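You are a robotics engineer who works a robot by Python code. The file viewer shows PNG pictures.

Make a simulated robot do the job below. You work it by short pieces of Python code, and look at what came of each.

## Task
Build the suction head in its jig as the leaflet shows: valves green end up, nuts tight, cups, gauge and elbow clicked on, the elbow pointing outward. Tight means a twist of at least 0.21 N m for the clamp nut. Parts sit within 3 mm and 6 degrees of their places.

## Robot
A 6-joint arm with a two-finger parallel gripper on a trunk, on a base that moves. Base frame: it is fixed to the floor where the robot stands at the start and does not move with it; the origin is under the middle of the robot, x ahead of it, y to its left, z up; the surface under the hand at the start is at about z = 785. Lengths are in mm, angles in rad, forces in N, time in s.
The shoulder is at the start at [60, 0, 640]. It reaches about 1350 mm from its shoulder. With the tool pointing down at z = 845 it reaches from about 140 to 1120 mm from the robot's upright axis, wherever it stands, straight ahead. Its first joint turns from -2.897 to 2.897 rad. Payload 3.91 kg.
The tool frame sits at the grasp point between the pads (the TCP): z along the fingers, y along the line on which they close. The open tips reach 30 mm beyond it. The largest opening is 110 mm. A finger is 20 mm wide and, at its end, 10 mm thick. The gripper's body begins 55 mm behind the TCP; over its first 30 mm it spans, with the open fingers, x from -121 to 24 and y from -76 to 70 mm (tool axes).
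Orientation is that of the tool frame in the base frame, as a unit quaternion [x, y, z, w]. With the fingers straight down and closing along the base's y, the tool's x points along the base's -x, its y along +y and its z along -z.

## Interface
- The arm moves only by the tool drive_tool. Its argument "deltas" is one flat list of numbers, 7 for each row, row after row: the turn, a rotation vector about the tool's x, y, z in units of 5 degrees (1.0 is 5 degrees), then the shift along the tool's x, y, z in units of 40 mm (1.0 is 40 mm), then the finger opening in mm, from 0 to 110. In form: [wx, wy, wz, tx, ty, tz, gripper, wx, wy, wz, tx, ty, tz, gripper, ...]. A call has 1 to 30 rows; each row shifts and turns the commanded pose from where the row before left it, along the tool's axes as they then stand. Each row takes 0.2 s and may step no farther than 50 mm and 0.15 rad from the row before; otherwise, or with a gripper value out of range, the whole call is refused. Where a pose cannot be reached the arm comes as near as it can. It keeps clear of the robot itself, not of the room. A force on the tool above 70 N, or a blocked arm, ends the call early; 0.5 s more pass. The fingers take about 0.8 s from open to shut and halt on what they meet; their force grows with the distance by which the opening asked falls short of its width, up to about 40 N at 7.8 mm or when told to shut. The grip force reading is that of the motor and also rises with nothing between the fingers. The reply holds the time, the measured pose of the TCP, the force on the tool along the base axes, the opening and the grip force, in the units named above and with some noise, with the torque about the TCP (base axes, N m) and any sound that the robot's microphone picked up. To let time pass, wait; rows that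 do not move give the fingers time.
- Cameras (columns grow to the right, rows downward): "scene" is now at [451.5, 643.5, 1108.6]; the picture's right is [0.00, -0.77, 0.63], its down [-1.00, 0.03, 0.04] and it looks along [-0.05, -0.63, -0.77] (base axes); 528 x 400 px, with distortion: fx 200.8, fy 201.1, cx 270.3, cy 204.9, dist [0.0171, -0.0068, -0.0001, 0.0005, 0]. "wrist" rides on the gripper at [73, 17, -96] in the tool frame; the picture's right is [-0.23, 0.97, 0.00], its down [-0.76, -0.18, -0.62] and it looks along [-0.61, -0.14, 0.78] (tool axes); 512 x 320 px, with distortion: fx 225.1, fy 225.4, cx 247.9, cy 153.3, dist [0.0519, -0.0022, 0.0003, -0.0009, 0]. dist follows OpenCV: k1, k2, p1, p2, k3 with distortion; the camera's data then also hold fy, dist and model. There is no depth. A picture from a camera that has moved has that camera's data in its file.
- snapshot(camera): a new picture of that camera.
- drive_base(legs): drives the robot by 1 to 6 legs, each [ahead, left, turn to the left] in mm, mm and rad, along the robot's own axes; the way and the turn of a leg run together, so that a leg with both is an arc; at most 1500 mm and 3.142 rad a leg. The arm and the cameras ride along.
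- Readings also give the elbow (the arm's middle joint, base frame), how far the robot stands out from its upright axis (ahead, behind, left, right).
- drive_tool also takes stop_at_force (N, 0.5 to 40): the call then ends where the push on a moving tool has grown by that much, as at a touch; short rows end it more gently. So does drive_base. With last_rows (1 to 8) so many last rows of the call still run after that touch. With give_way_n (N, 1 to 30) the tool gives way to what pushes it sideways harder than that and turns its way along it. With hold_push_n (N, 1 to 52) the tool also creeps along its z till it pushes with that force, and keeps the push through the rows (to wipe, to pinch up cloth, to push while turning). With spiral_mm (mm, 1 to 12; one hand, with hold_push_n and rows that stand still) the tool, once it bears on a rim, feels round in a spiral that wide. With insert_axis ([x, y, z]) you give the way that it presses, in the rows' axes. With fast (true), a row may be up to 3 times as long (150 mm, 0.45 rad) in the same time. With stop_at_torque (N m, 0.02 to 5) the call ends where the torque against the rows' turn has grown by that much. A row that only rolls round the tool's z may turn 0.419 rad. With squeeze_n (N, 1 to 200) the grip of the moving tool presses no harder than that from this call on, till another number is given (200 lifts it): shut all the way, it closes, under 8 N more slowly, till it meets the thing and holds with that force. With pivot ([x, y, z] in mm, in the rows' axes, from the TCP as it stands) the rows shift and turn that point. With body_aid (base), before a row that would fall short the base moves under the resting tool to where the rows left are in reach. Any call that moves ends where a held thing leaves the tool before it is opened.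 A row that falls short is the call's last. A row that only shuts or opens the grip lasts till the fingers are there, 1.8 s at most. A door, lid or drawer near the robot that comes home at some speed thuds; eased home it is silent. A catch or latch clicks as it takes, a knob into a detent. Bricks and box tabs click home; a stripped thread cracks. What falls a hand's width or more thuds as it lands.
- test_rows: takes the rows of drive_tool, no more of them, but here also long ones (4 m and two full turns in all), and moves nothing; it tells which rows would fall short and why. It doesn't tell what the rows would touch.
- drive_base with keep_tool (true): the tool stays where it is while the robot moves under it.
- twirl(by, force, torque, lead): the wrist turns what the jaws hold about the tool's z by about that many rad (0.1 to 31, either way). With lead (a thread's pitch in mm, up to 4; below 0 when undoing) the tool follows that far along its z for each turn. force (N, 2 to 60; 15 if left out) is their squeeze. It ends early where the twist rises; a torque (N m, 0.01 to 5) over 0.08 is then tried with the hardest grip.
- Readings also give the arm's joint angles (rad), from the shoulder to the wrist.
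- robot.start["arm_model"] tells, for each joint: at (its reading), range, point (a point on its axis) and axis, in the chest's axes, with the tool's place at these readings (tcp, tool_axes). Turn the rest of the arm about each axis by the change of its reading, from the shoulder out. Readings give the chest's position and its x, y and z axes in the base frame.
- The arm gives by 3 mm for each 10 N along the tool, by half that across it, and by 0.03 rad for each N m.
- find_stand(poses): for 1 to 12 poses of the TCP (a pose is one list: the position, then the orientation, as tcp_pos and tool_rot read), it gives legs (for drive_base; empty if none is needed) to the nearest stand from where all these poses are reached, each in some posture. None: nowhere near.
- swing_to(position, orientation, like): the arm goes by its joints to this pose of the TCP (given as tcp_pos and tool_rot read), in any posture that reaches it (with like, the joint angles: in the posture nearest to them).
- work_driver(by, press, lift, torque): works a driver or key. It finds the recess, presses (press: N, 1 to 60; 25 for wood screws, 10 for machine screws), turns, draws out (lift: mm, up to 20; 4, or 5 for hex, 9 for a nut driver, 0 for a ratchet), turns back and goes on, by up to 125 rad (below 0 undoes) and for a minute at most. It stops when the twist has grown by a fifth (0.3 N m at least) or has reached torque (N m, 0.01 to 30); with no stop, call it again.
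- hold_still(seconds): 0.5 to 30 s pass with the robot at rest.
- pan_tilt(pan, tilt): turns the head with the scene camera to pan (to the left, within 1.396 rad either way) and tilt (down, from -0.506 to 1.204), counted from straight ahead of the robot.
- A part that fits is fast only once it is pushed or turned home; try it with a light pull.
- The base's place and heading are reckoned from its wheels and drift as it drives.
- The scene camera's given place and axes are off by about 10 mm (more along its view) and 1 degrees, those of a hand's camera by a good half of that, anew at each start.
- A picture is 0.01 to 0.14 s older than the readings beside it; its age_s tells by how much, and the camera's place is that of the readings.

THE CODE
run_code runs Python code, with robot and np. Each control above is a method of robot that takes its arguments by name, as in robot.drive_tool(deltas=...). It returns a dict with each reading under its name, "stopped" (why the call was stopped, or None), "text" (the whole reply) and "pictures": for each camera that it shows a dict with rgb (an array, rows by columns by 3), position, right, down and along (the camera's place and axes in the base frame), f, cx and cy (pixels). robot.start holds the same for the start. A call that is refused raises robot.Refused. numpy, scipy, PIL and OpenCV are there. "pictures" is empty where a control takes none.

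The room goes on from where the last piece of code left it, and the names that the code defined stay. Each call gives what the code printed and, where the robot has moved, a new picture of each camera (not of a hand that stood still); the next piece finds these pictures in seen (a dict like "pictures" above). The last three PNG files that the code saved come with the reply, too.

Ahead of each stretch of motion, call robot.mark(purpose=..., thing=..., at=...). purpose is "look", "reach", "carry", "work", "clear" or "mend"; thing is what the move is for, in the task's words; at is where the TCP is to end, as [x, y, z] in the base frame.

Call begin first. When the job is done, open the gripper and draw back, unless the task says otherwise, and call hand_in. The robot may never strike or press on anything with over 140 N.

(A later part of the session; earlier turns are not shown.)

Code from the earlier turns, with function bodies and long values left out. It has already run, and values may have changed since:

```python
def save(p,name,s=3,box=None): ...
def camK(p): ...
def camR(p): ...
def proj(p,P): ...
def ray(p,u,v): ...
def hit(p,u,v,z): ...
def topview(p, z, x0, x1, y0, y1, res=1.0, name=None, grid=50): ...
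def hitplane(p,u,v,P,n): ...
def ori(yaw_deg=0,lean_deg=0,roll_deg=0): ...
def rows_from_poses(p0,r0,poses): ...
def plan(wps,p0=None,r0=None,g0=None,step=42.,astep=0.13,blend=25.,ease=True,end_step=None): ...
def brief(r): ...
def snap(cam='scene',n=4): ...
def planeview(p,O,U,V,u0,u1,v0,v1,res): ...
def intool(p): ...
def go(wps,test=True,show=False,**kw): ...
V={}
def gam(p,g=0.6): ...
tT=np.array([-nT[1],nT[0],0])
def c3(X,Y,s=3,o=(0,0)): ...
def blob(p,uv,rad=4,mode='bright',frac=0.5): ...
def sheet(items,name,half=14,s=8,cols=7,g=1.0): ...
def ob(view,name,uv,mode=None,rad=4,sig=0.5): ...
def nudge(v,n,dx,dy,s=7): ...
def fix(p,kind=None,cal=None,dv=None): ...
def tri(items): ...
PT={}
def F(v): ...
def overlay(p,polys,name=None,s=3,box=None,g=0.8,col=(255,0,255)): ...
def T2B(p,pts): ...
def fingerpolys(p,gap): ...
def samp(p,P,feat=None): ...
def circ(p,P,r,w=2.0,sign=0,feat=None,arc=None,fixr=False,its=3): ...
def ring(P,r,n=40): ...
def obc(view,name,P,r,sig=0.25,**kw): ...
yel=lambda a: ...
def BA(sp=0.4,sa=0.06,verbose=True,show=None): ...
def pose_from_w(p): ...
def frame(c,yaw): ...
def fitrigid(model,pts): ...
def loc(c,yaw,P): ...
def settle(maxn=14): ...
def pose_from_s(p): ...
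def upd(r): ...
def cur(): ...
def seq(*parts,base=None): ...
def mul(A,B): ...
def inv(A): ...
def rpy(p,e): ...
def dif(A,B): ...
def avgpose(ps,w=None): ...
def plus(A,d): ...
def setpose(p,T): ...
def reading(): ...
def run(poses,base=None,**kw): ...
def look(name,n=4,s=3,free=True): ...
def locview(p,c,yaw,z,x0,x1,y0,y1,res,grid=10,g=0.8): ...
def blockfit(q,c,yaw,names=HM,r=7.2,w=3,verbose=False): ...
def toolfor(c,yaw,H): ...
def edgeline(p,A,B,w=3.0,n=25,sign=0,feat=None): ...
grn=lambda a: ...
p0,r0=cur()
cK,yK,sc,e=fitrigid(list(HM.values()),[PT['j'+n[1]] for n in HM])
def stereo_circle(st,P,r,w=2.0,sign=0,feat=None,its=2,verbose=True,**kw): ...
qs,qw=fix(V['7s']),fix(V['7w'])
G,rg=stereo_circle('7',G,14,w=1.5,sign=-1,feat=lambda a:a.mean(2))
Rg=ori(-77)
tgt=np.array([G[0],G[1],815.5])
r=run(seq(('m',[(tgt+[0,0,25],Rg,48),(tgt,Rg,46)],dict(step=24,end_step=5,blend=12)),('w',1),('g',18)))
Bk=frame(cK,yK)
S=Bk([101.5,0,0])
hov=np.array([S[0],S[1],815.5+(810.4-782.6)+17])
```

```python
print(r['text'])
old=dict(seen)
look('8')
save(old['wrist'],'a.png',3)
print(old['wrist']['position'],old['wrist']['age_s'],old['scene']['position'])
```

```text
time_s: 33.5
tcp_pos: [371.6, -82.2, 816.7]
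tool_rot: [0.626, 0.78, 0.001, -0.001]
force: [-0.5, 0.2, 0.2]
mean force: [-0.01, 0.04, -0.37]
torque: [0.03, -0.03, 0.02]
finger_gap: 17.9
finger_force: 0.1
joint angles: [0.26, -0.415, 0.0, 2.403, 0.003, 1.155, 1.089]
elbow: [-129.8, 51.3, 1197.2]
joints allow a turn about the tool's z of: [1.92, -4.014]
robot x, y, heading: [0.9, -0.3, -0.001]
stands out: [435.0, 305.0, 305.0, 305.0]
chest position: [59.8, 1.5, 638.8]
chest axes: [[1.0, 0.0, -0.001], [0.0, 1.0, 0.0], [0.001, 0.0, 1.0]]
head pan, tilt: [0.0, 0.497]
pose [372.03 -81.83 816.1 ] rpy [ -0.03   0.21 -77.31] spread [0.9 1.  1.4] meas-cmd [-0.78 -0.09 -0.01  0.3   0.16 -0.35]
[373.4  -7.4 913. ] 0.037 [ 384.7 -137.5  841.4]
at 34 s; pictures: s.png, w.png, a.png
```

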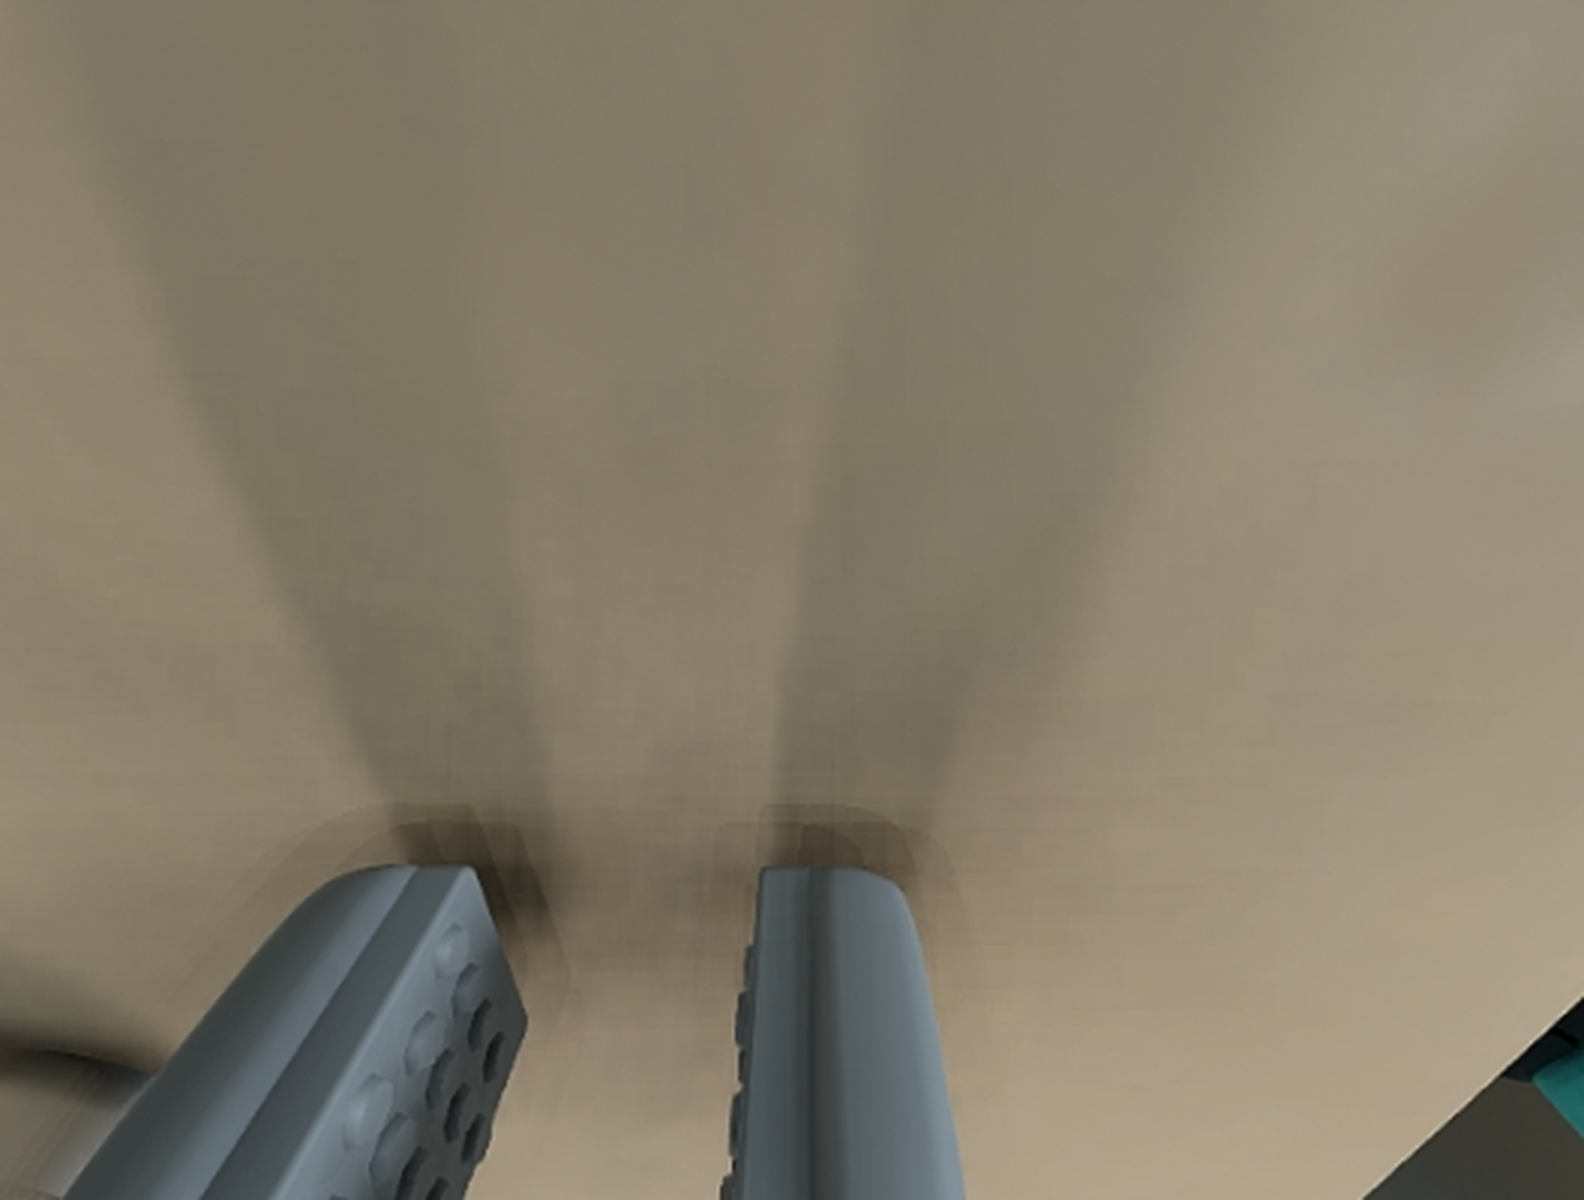

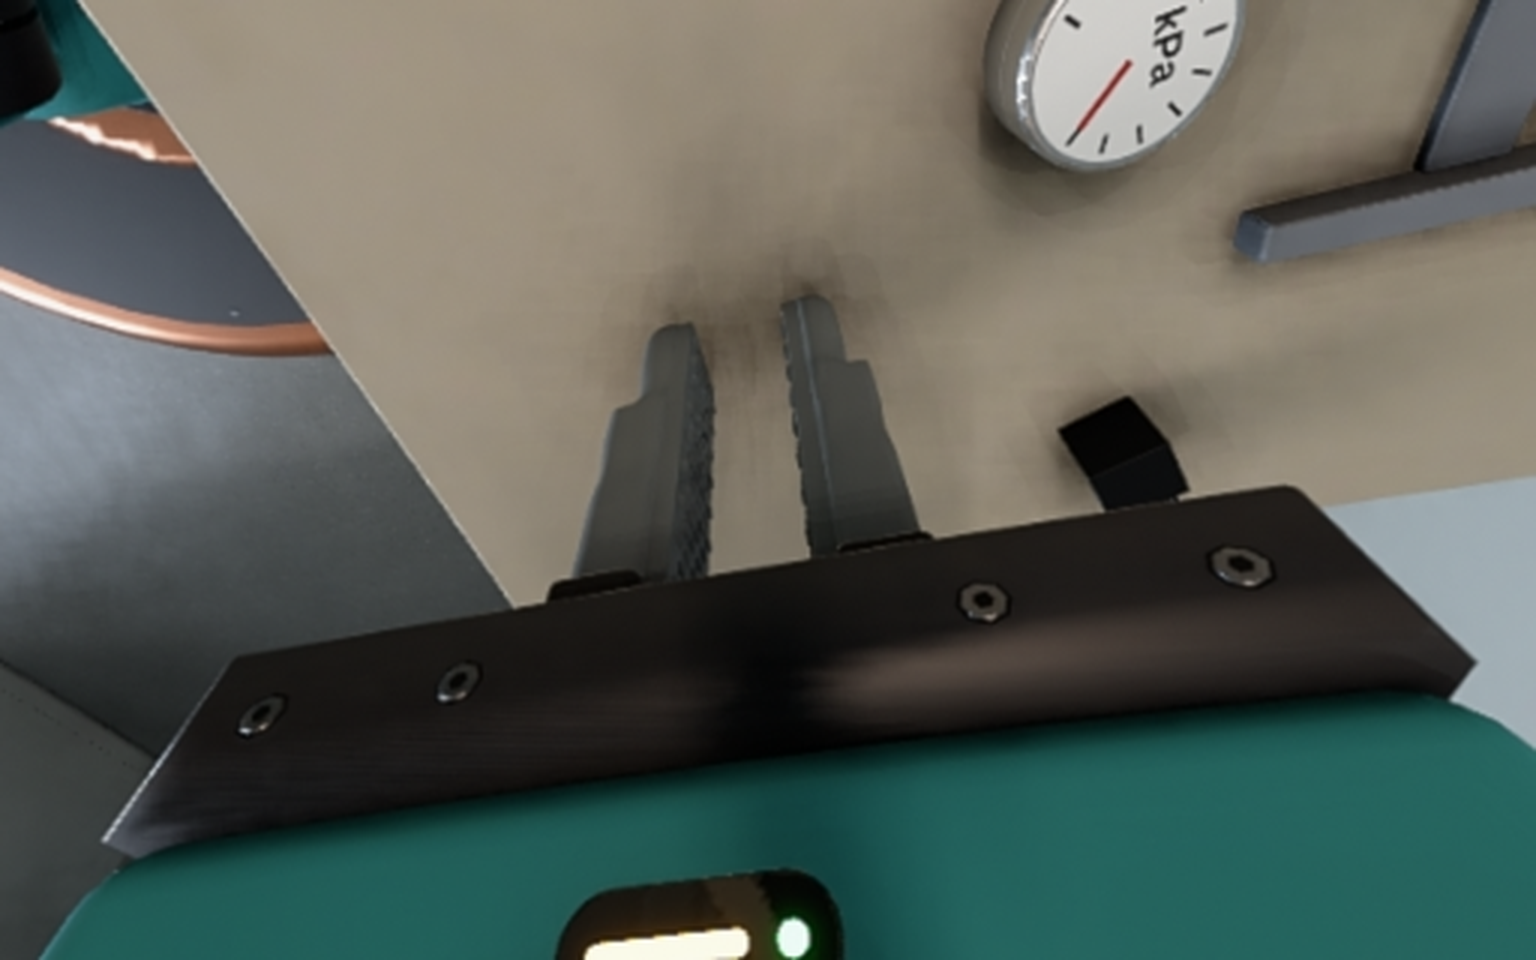

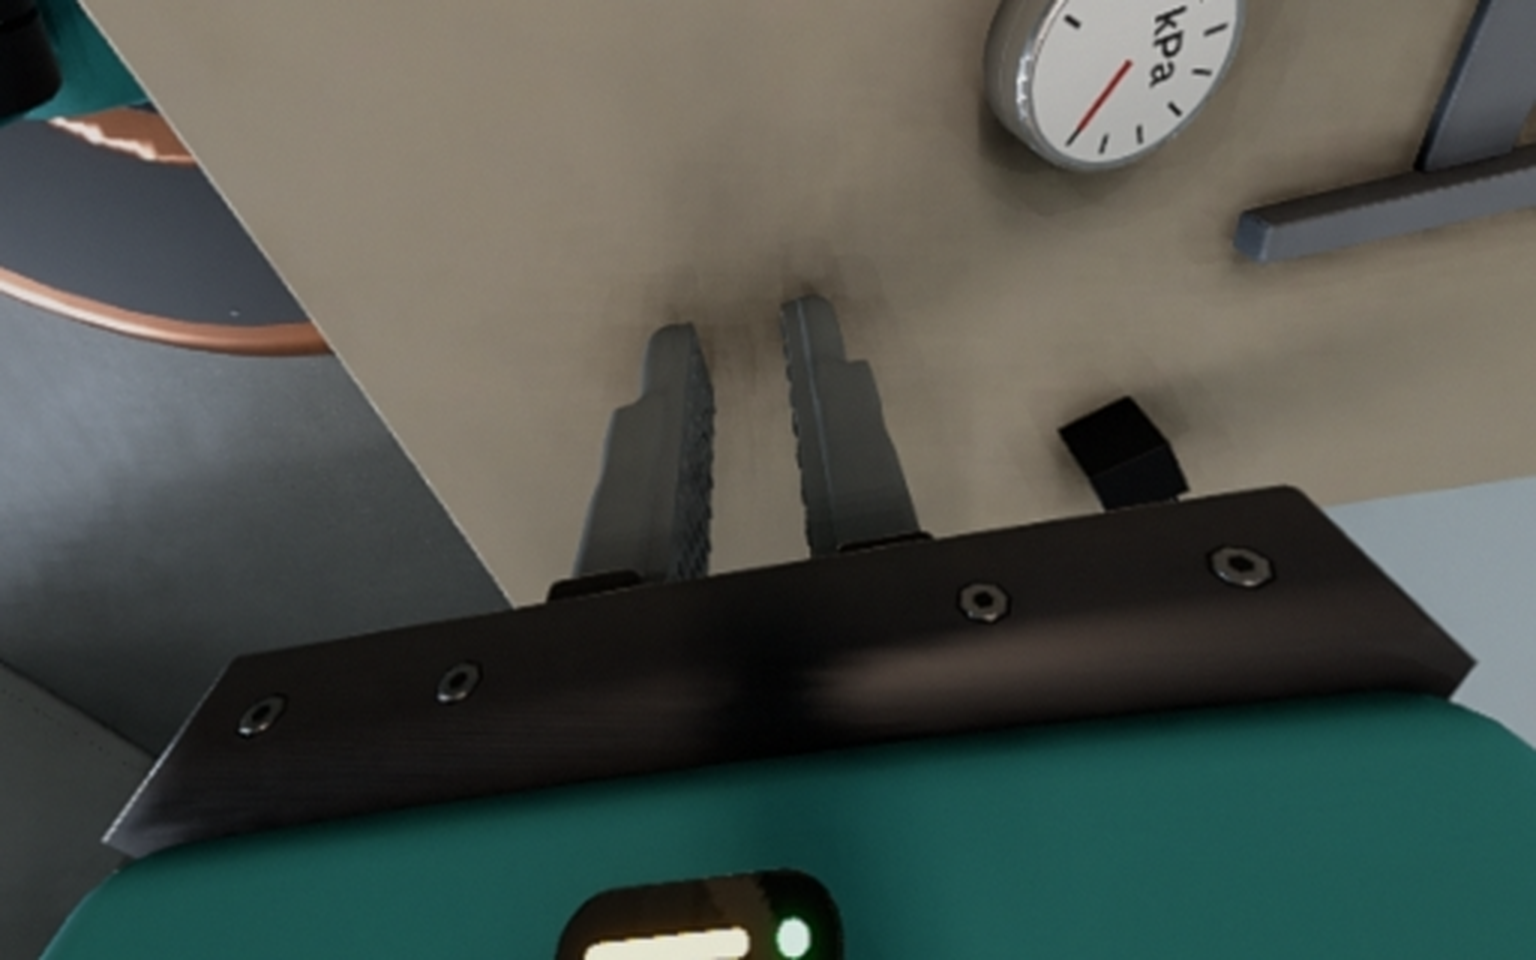

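```python
qw=fix(V['8w'])
G2=hit(qw,*c3(1130,62),802.8); print(G2, G2-G, np.linalg.norm(G2-G))
c=circ(qw,G2,14.2,w=1.5,sign=-1,feat=lambda a:a.mean(2)); print(c)
for q,a,b in ((fix(V['7s']),c3(736,606),c3(809,542)),(qw,c3(1130,62),c3(1068,145))):
    d=hit(q,*b,802.8)-hit(q,*a,802.8); print('needle',np.degrees(np.arctan2(d[1],d[0])))
print('elbow',hit(qw,*c3(1058,431),783),hit(qw,*c3(1130,396),783))
print('H end',hit(qw,*c3(1238,213),783),hit(qw,*c3(1234,245),783))
for uv in [(520,1000),(860,1000)]: P=hit(F('1s'),*c3(*uv),785); print('leaflet stand',P.round(0),(P@tT).round(0))
```

```text
[430.24660672 -25.22134462 802.8       ] [58.2354856  56.83283439  0.01140096] 81.37163497561006
(array([430.19496632, -25.18053772, 802.8       ]), np.float64(13.980262254212958), 0.03556651440124092)
needle -122.82508121292965
needle -116.49646820262878
elbow [ 451.88157036 -109.37097224  783.        ] [466.17805644 -98.98685551 783.        ]
H end [471.52593704 -55.26890873 783.        ] [473.79684726 -61.83089627 783.        ]
leaflet stand [378. 561. 785.] 466.0
leaflet stand [195. 517. 785.] 463.0
at 34 s; pictures: none, as the robot has not moved
```

```python
G=c[0]; Rg=ori(-77); p0,r0=cur(); hov=np.array([G[0],G[1],846])
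robot.mark(purpose='mend',thing='gauge',at=hov.tolist())
r=run(seq(('m',[(p0+[0,0,38],Rg,30),(hov+[0,0,10],Rg,48),(hov,Rg,48)],dict(step=26,end_step=5,blend=14)),('w',1)))
look('9',s=0)
G,rg=stereo_circle('9',G,14.1,w=2.0,sign=-1,feat=lambda a:a.mean(2))
```

```text
t 35.7 tcp [428.9 -25.5 845.9] rpy [  0.07  -0.09 -76.93] F [-0.1, -0.3, 0.4] T [-0.02, 0.01, 0.04] gap 48.2 gf 0.0 stop None
    joints allow a turn about the tool's z of: [1.745, -4.189]
    read-aim [-1.29 -0.32 -0.1  -0.07 -0.09  0.07]
pose [429.42 -25.22 845.83] rpy [  0.01  -0.03 -76.91] spread [0.7 0.7 0.1] meas-cmd [-1.52 -0.79 -0.13  0.23  0.12 -0.15]
circle [430.11 -24.52 801.82] r 14.26 14.86 res 0.11 0.26 miss [0.56 0.04 0.  ]
at 36 s; pictures: scene, wrist
```

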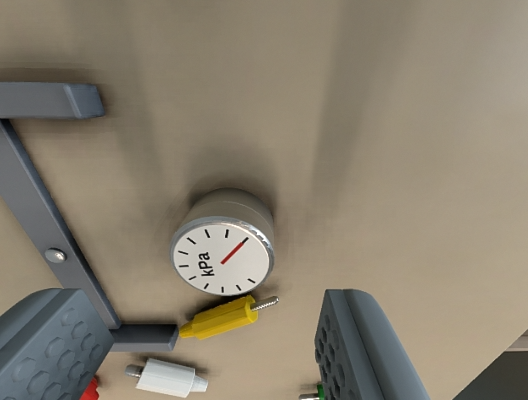

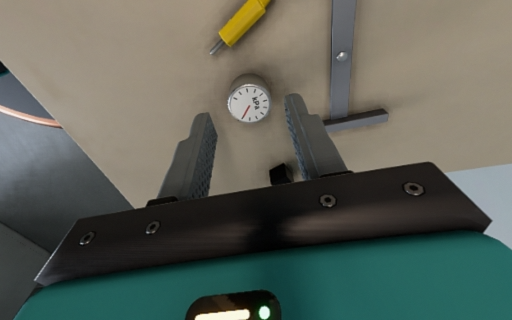

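```python
G=circ(fix(V['9s']),[G[0],G[1],802.6],14.2,w=1.2,sign=-1,feat=lambda a:a.mean(2))[0]; print(G)
tgt=np.array([G[0],G[1],815.0])
robot.mark(purpose='reach',thing='gauge',at=tgt.tolist())
r=run(seq(('m',[(tgt,Rg,42)],dict(step=14,end_step=4)),('m',[(tgt,Rg,34)]),('g',29),('g',18)))
look('10')
```

```text
[430.34354811 -25.32418102 802.6       ]
t 38.4 tcp [430.6 -24.8 814. ] rpy [  0.09   0.07 -76.93] F [0.7, 0.4, 0.6] T [0.0, 0.05, 0.01] gap 30.1 gf 39.9 stop None
    mean force: [-0.38, 0.09, 0.17] | joints allow a turn about the tool's z of: [1.745, -4.189]
    read-aim [ 0.26  0.52 -1.    0.09 -0.07  0.07]
pose [430.86 -25.21 814.7 ] rpy [  0.11   0.06 -76.96] spread [1.3 0.8 1.1] meas-cmd [-0.75 -0.39 -0.6   0.36 -0.02 -0.09]
at 38 s; pictures: scene, wrist, s.png, w.png
```

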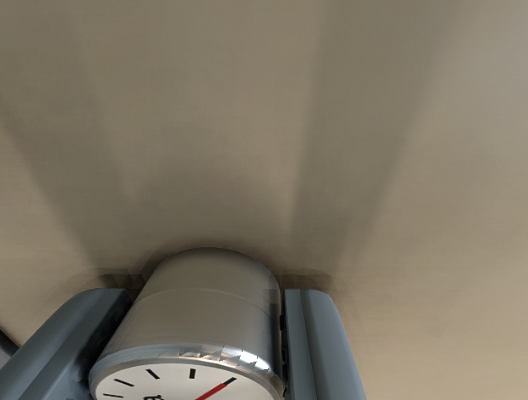

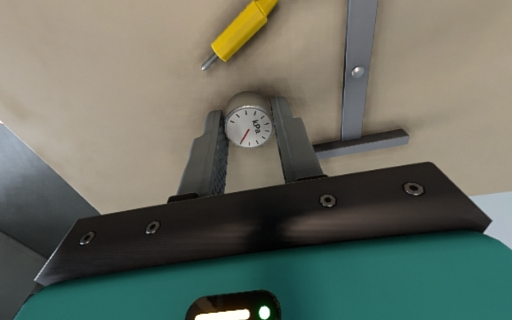

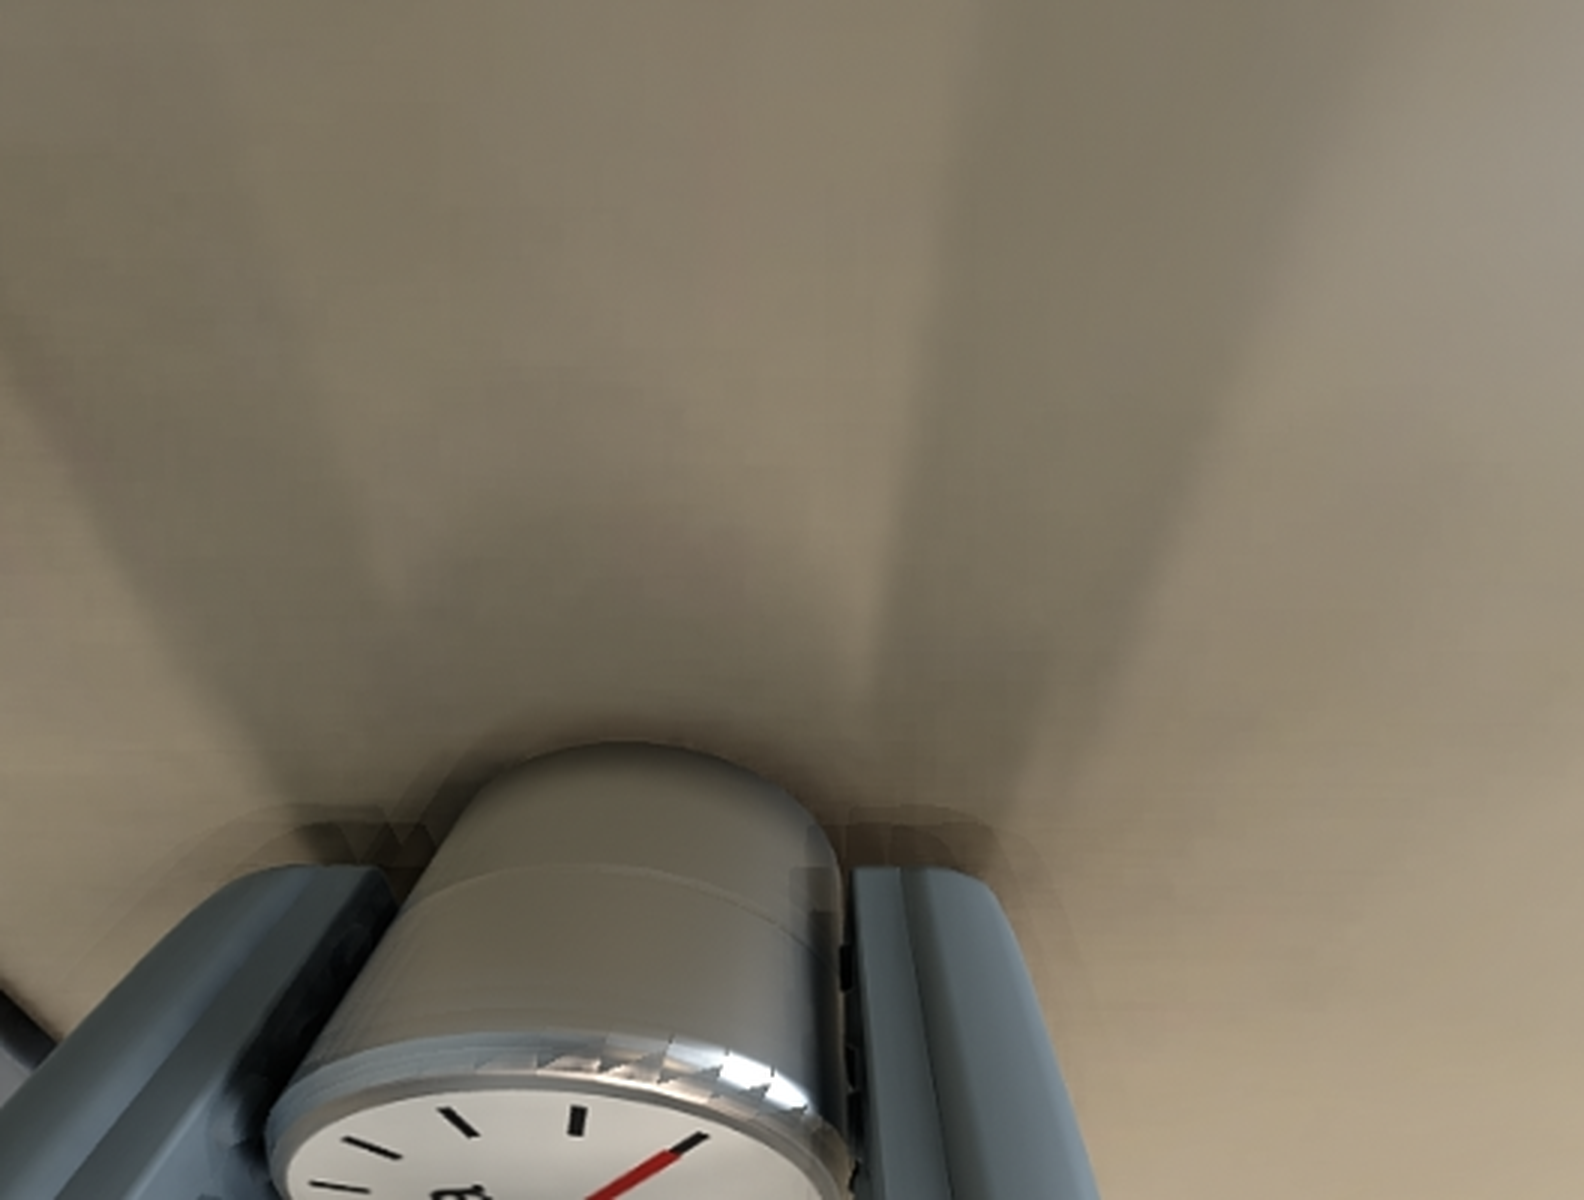

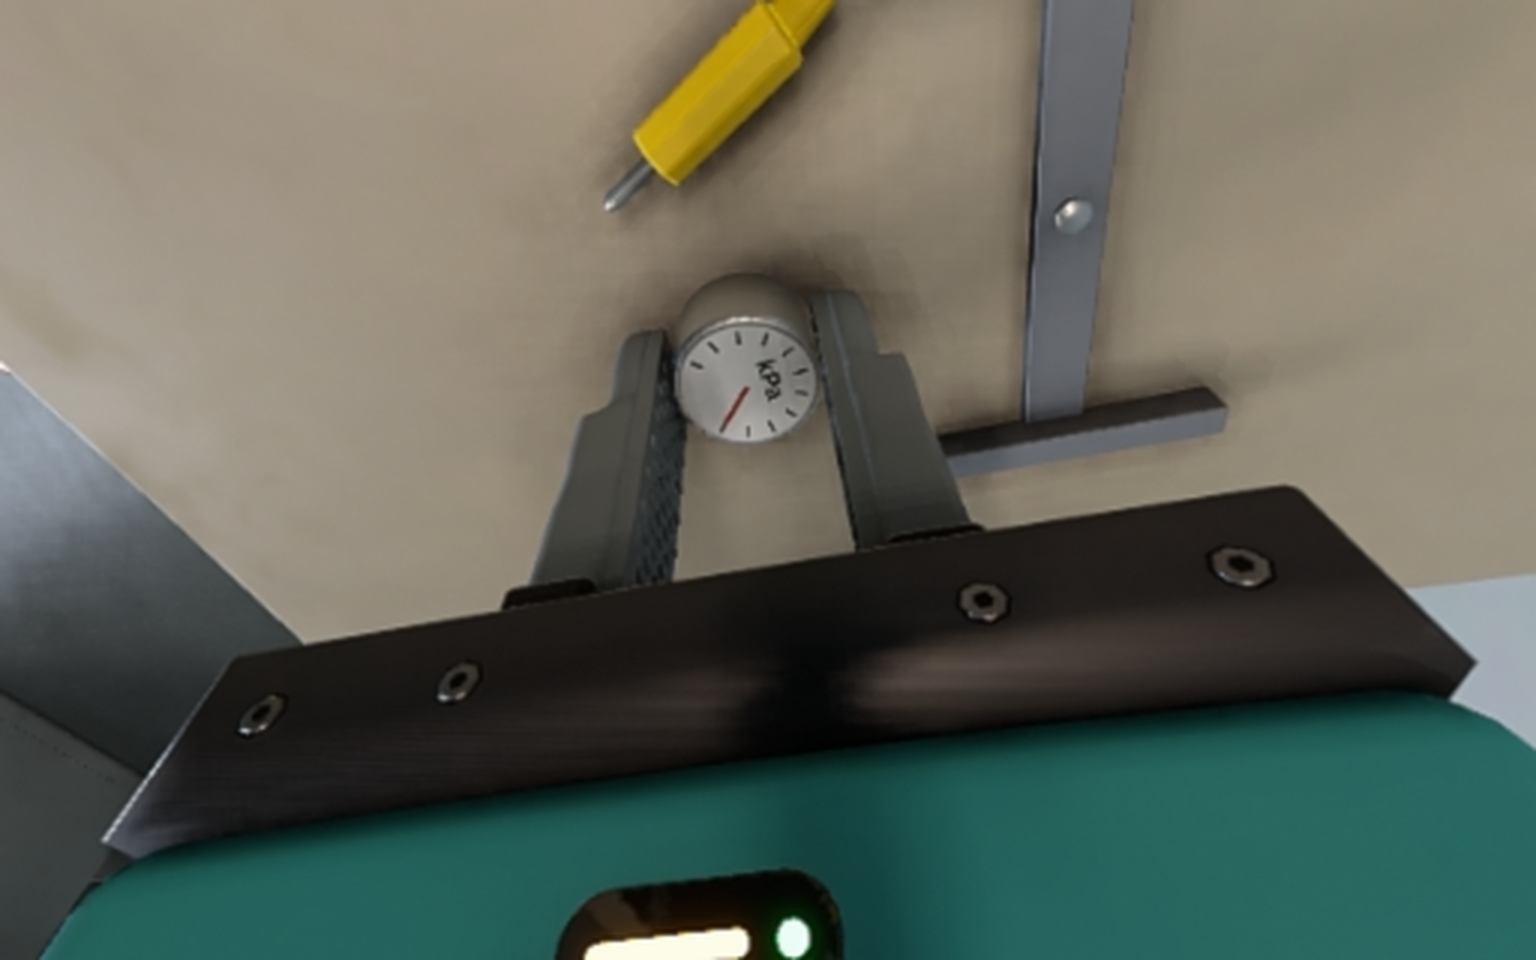

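```python
T=V['10w']['tcp']; qs,qw=fix(V['10s']),fix(V['10w'])
Gw=hit(qw,*c3(747,389),802.6); print('w needle',T[1].inv().apply(Gw-T[0]))
a=circ(qs,Gw,14.2,w=1.2,sign=-1,feat=lambda a:a.mean(2),fixr=True); print('s dial',T[1].inv().apply(a[0]-T[0]),a[2])
b=circ(qs,[Gw[0],Gw[1],782.6],15,w=1.2,arc=(-150,-10),fixr=True); print('s bottom',T[1].inv().apply(b[0]-T[0]),b[2])
HG=T[1].inv().apply(Gw-T[0])
S=frame(cK,yK)([101.5,0,0]); hov=np.array([S[0],S[1],814.7+(810.4-782.6)+22])
robot.mark(purpose='carry',thing='gauge',at=hov.tolist())
p0,r0=cur()
r=run(seq(('m',[(p0+[0,0,58],Rg,18),(hov+[8,-14,12],Rg,18),(hov,Rg,18)],dict(step=40,end_step=6,blend=25)),('w',1)))
look('11')
```

```text
w needle [-0.25500392  0.04474559 12.09512154]
s dial [ 0.37288542  0.05784815 12.09583252] 0.03986223473881445
s bottom [-1.23227813 -0.21750207 32.09358859] 0.1091806482079214
t 41.1 tcp [307.5 162.7 863.9] rpy [  0.14  -0.18 -77.09] F [0.3, 0.2, -0.2] T [0.02, -0.05, 0.0] gap 30.1 gf 39.0 stop None
    joints allow a turn about the tool's z of: [1.047, -4.887]
    read-aim [-0.37 -0.04 -0.6  -0.14 -0.18 -0.09]
pose [307.38 162.92 864.11] rpy [  0.09  -0.13 -77.03] spread [0.2 0.5 1.4] meas-cmd [-1.02 -0.22  0.48  0.18 -0.17 -0.13]
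at 41 s; pictures: scene, wrist, s.png, w.png
```

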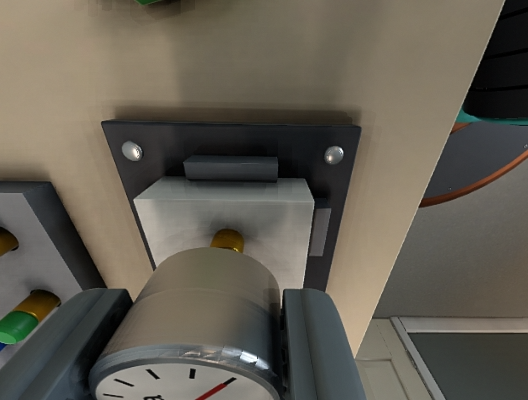

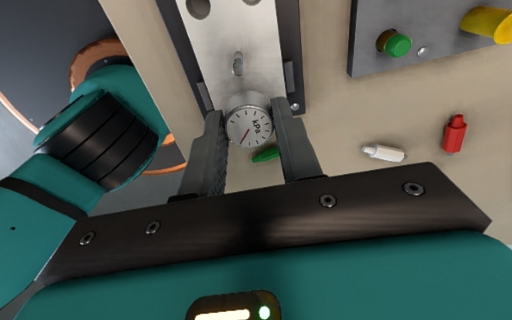

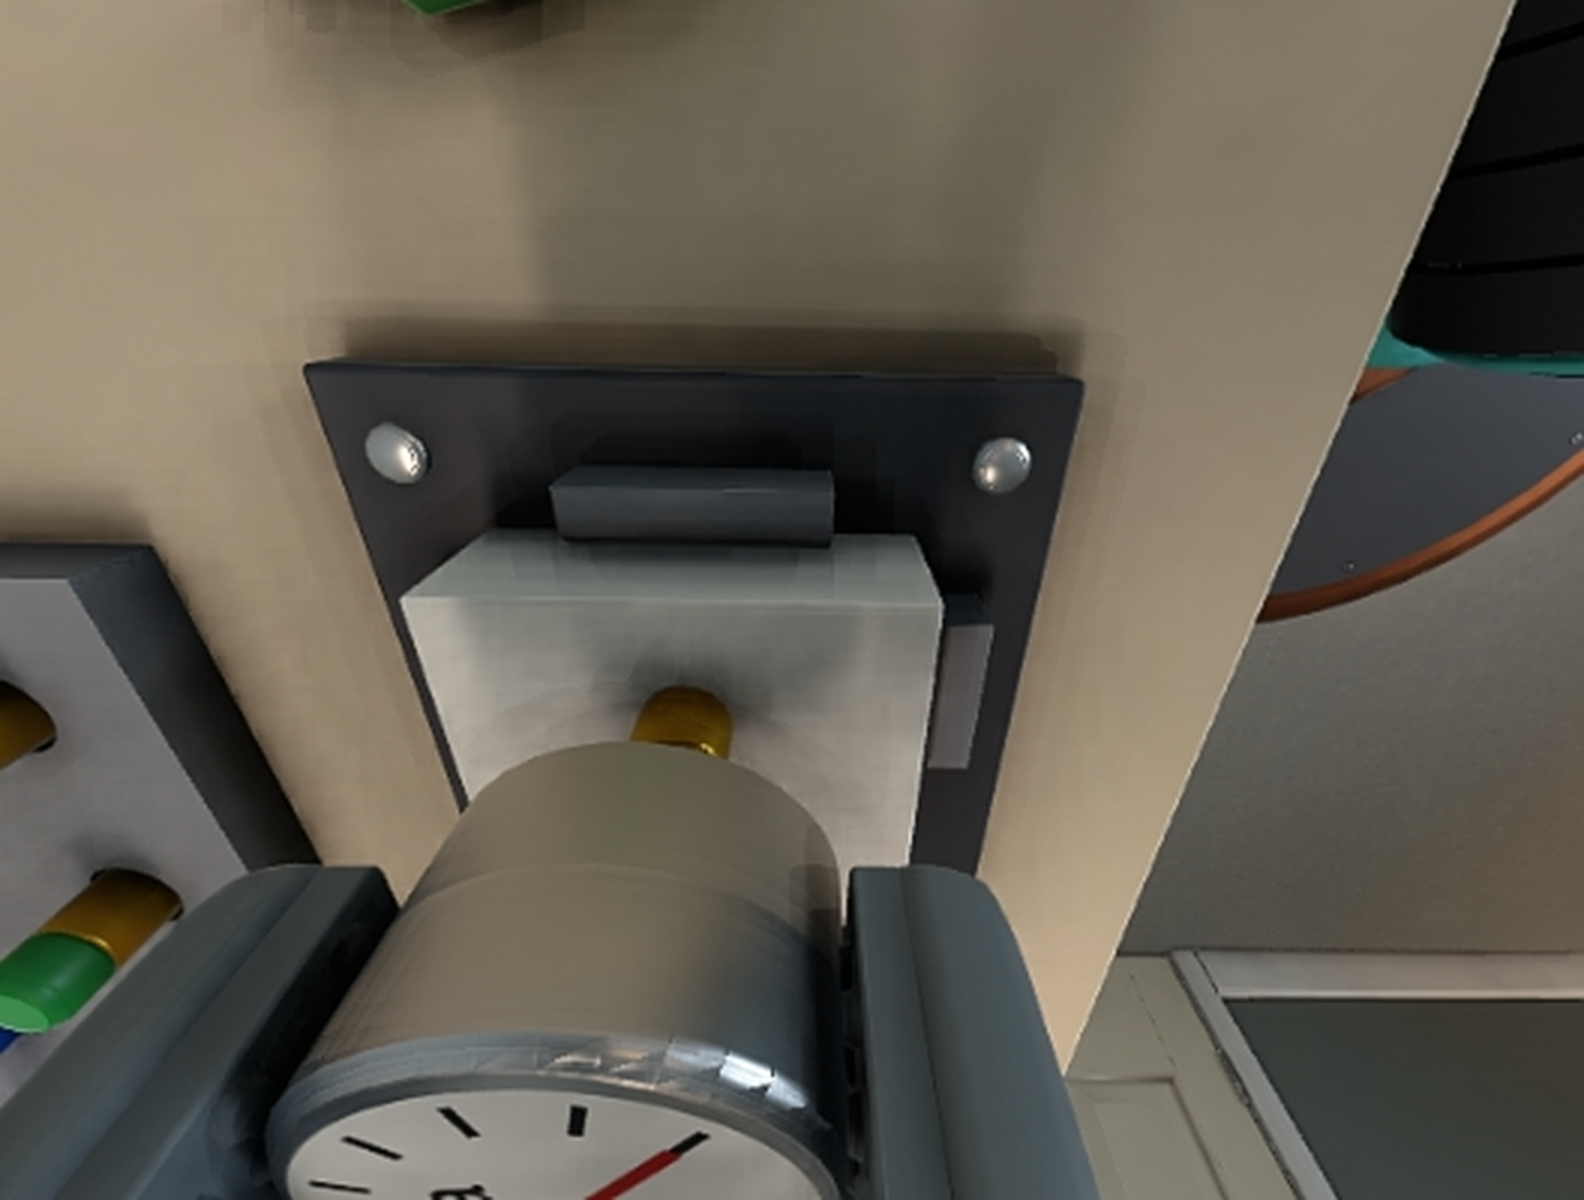

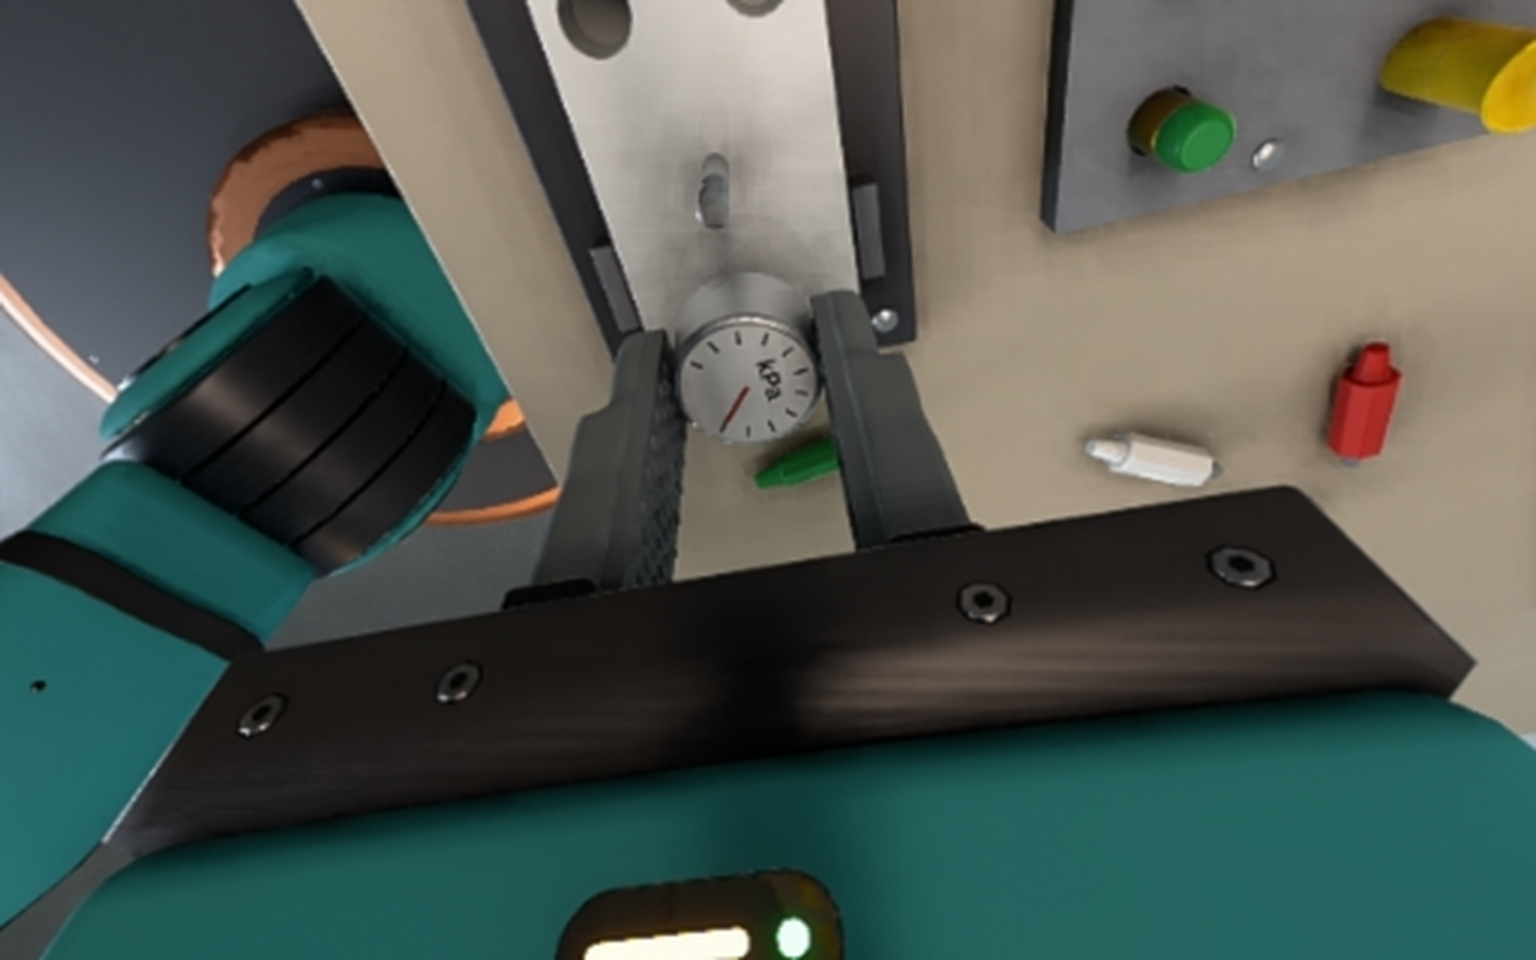

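```python
qs,qw=fix(V['11s']),fix(V['11w']); T=V['11w']['tcp']
for z in (810.4,):
    a=hit(qs,*c3(401,598),z); b=hit(qs,*c3(943,603),z); print(z,loc(cK,yK,a).round(2),loc(cK,yK,b).round(2),np.linalg.norm(a-b))
for n,uv in (('A',(397,453)),('B',(1002,465))): print(n,loc(cK,yK,hit(qs,*c3(*uv),PT[n][2])).round(2),loc(cK,yK,PT[n]).round(2))
print('A w',loc(cK,yK,hit(qw,*c3(884,320),PT['A'][2])).round(2))
c=circ(qs,frame(cK,yK)([101.5,0,0]),5,w=1.2,arc=(-150,-20),feat=lambda a:a[...,2]-a[...,0],sign=1); print('stub base',loc(cK,yK,c[0]),c[1:])
c=circ(qs,frame(cK,yK)([101.5,0,0]),5,w=1.2,arc=(-150,-20),feat=lambda a:a[...,2]-a[...,0],sign=1,fixr=True); print('stub base',loc(cK,yK,c[0]),c[1:])
c=circ(qw,frame(cK,yK)([38,-16,0]),7.2,w=1.5,sign=1,fixr=True); print('j6',loc(cK,yK,c[0]),c[1:])
HG=np.array([-0.16,0.0,33.2]); print('gauge bottom',loc(cK,yK,T[0]+T[1].apply(HG)))
overlay(qs,[ring(frame(cK,yK)([101.5,0,0]),5),ring(frame(cK,yK)([101.5,0,8]),5),ring(T[0]+T[1].apply(HG),15)],'a.png',7,(140,190,320,300),g=0.7);
```

```text
810.4 [117.32  27.74   0.01] [117.57 -27.36   0.01] 55.0941529614664
A [126.92  36.7  -19.72] [127.15  36.41 -19.72]
B [126.8  -37.54 -19.74] [127.27 -37.78 -19.74]
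A w [126.94  36.32 -19.72]
stub base [101.57067011   0.27137574   0.        ] (np.float64(5.177514515290395), 0.025710009723408422)
stub base [101.78085721   0.22672243   0.        ] (5, 0.03153688802663179)
j6 [ 37.4646335  -15.47686148   0.        ] (7.2, 0.0494216253990194)
gauge bottom [101.44707901  -0.38742219  20.51999677]
at 41 s; pictures: a.png
```

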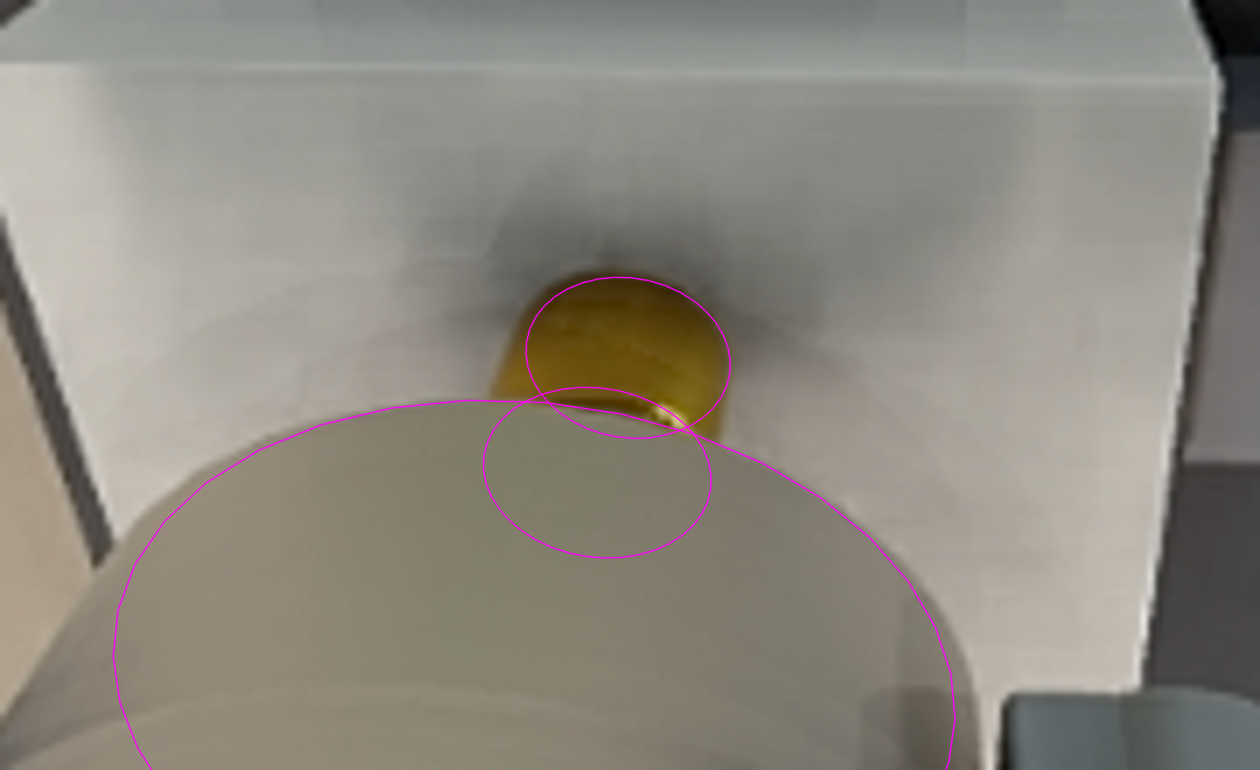

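```python
K=frame(cK,yK)
def tool_at(P,R,H): return np.array(P)-R.apply(H)
def press_rows(P,R,H,g,z_slow,z_end,fast=5.0,slow=2.0):
    A=tool_at([P[0],P[1],z_slow],R,H); B=tool_at([P[0],P[1],z_end],R,H)
    return seq(('m',[(A,R,g)],dict(step=fast,ease=False)),('m',[(B,R,g)],dict(step=slow,ease=False)))
P=K([101.05,0.4,0]); Rg=cur()[1]
robot.mark(purpose='work',thing='gauge',at=tool_at([P[0],P[1],810],Rg,HG).tolist())
r=run(press_rows(P,Rg,HG,18,821,800),stop_at_force=24)
look('12',s=0,free=False); T=V['12w']['tcp']; print('gauge bottom',loc(cK,yK,T[0]+T[1].apply(HG)))
save(gam(V['12s'],0.8),'s.png',4,(60,180,420,400))
```

```text
t 44.5 tcp [307.8 163.2 843.4] rpy [  0.23  -0.11 -77.09] F [-1.8, 0.4, 2.2] T [0.06, -0.05, 0.03] gap 30.1 gf 39.5 stop stopped in row 13: the force on the tool changed by as much as was asked; the commanded pose now lies on the row's line, as far along as the tool got
    joints allow a turn about the tool's z of: [1.047, -4.887] | heard: snap | stopped in row 13: the force on the tool changed by as much as was asked; the commanded pose now lies on the row's line, as far along as the tool got
    read-aim [-0.26 -0.28 10.2   0.05 -0.14 -0.06]
pose [307.95 163.26 843.29] rpy [  0.27  -0.04 -77.  ] spread [0.3 0.7 1.6]
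gauge bottom [101.19228908   0.34596898  -0.29417461]
at 45 s; pictures: scene, wrist, s.png
```

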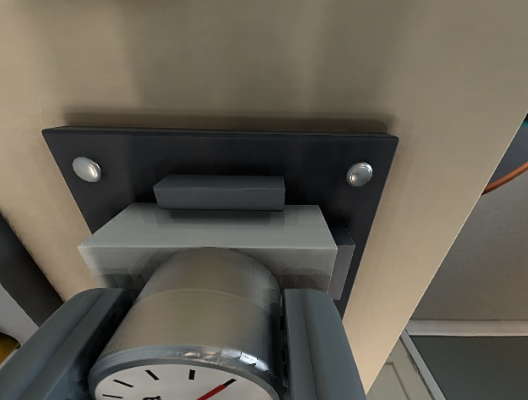

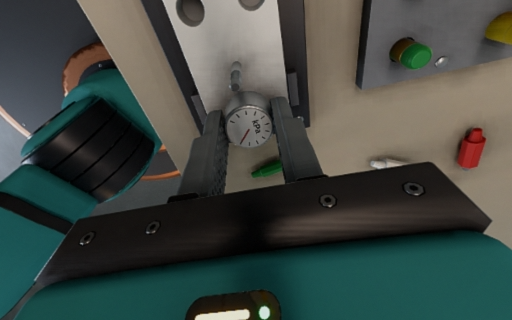

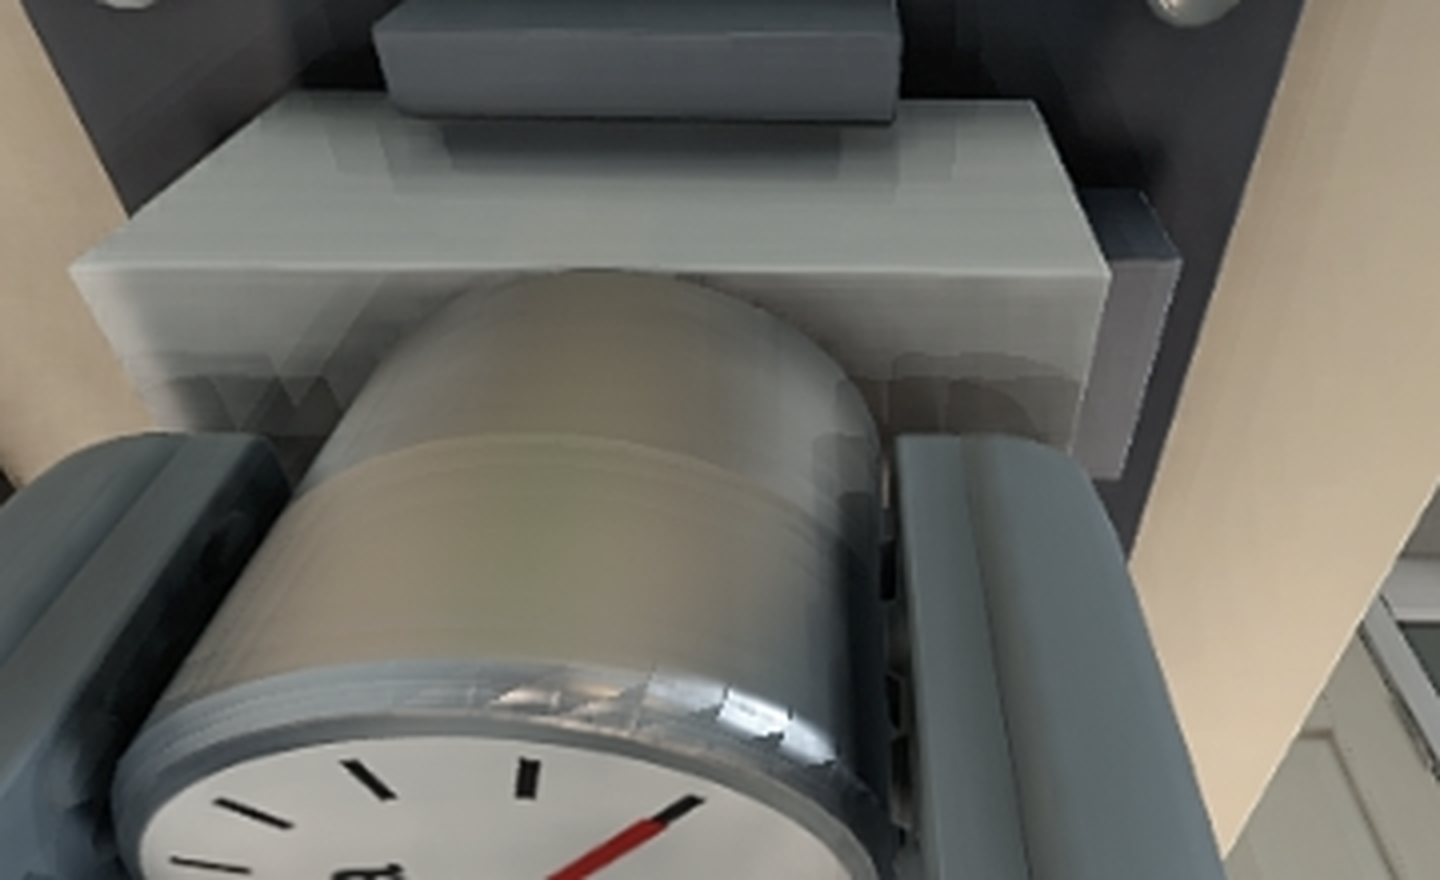

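```python
p0,r0=cur(); Re=ori(-53.6); hov=np.array([463.5,-111,848])
robot.mark(purpose='clear',thing='gauge',at=(p0+[0,0,36]).tolist())
r=run(seq(('g',42)))
robot.mark(purpose='reach',thing='elbow',at=hov.tolist())
r=run(seq(('m',[(p0+[0,0,44],r0,42),(hov+[-8,14,22],Re,38),(hov,Re,38)],dict(step=42,end_step=6,blend=20)),('w',1)))
look('13',s=0)
save(gam(V['13s'],0.45),'s.png',5,(130,130,400,330)); save(gam(V['13w'],0.45),'w.png',8,(180,60,320,170))
```

```text
t 45.1 tcp [307.4 162.4 842.2] rpy [  0.14  -0.18 -77.09] F [0.0, 0.8, -0.2] T [0.04, 0.02, 0.04] gap 42.5 gf 0.0 stop None
    mean force: [-0.8, 0.12, 0.84] | joints allow a turn about the tool's z of: [1.047, -4.887]
    read-aim [-0.55 -0.86 -1.09 -0.16  0.09 -0.09]
t 48.2 tcp [ 464.2 -111.   849.8] rpy [ -0.2   -0.1  -53.39] F [0.4, 1.2, -0.2] T [0.0, 0.01, 0.05] gap 39.0 gf 0.1 stop None
    joints allow a turn about the tool's z of: [2.269, -3.665]
    read-aim [ 0.7   0.    1.8  -0.2   0.1   0.21]
pose [ 464.52 -110.09  848.74] rpy [ -0.24   0.04 -53.45] spread [0.9 1.5 1.7]
at 48 s; pictures: scene, wrist, s.png, w.png
```

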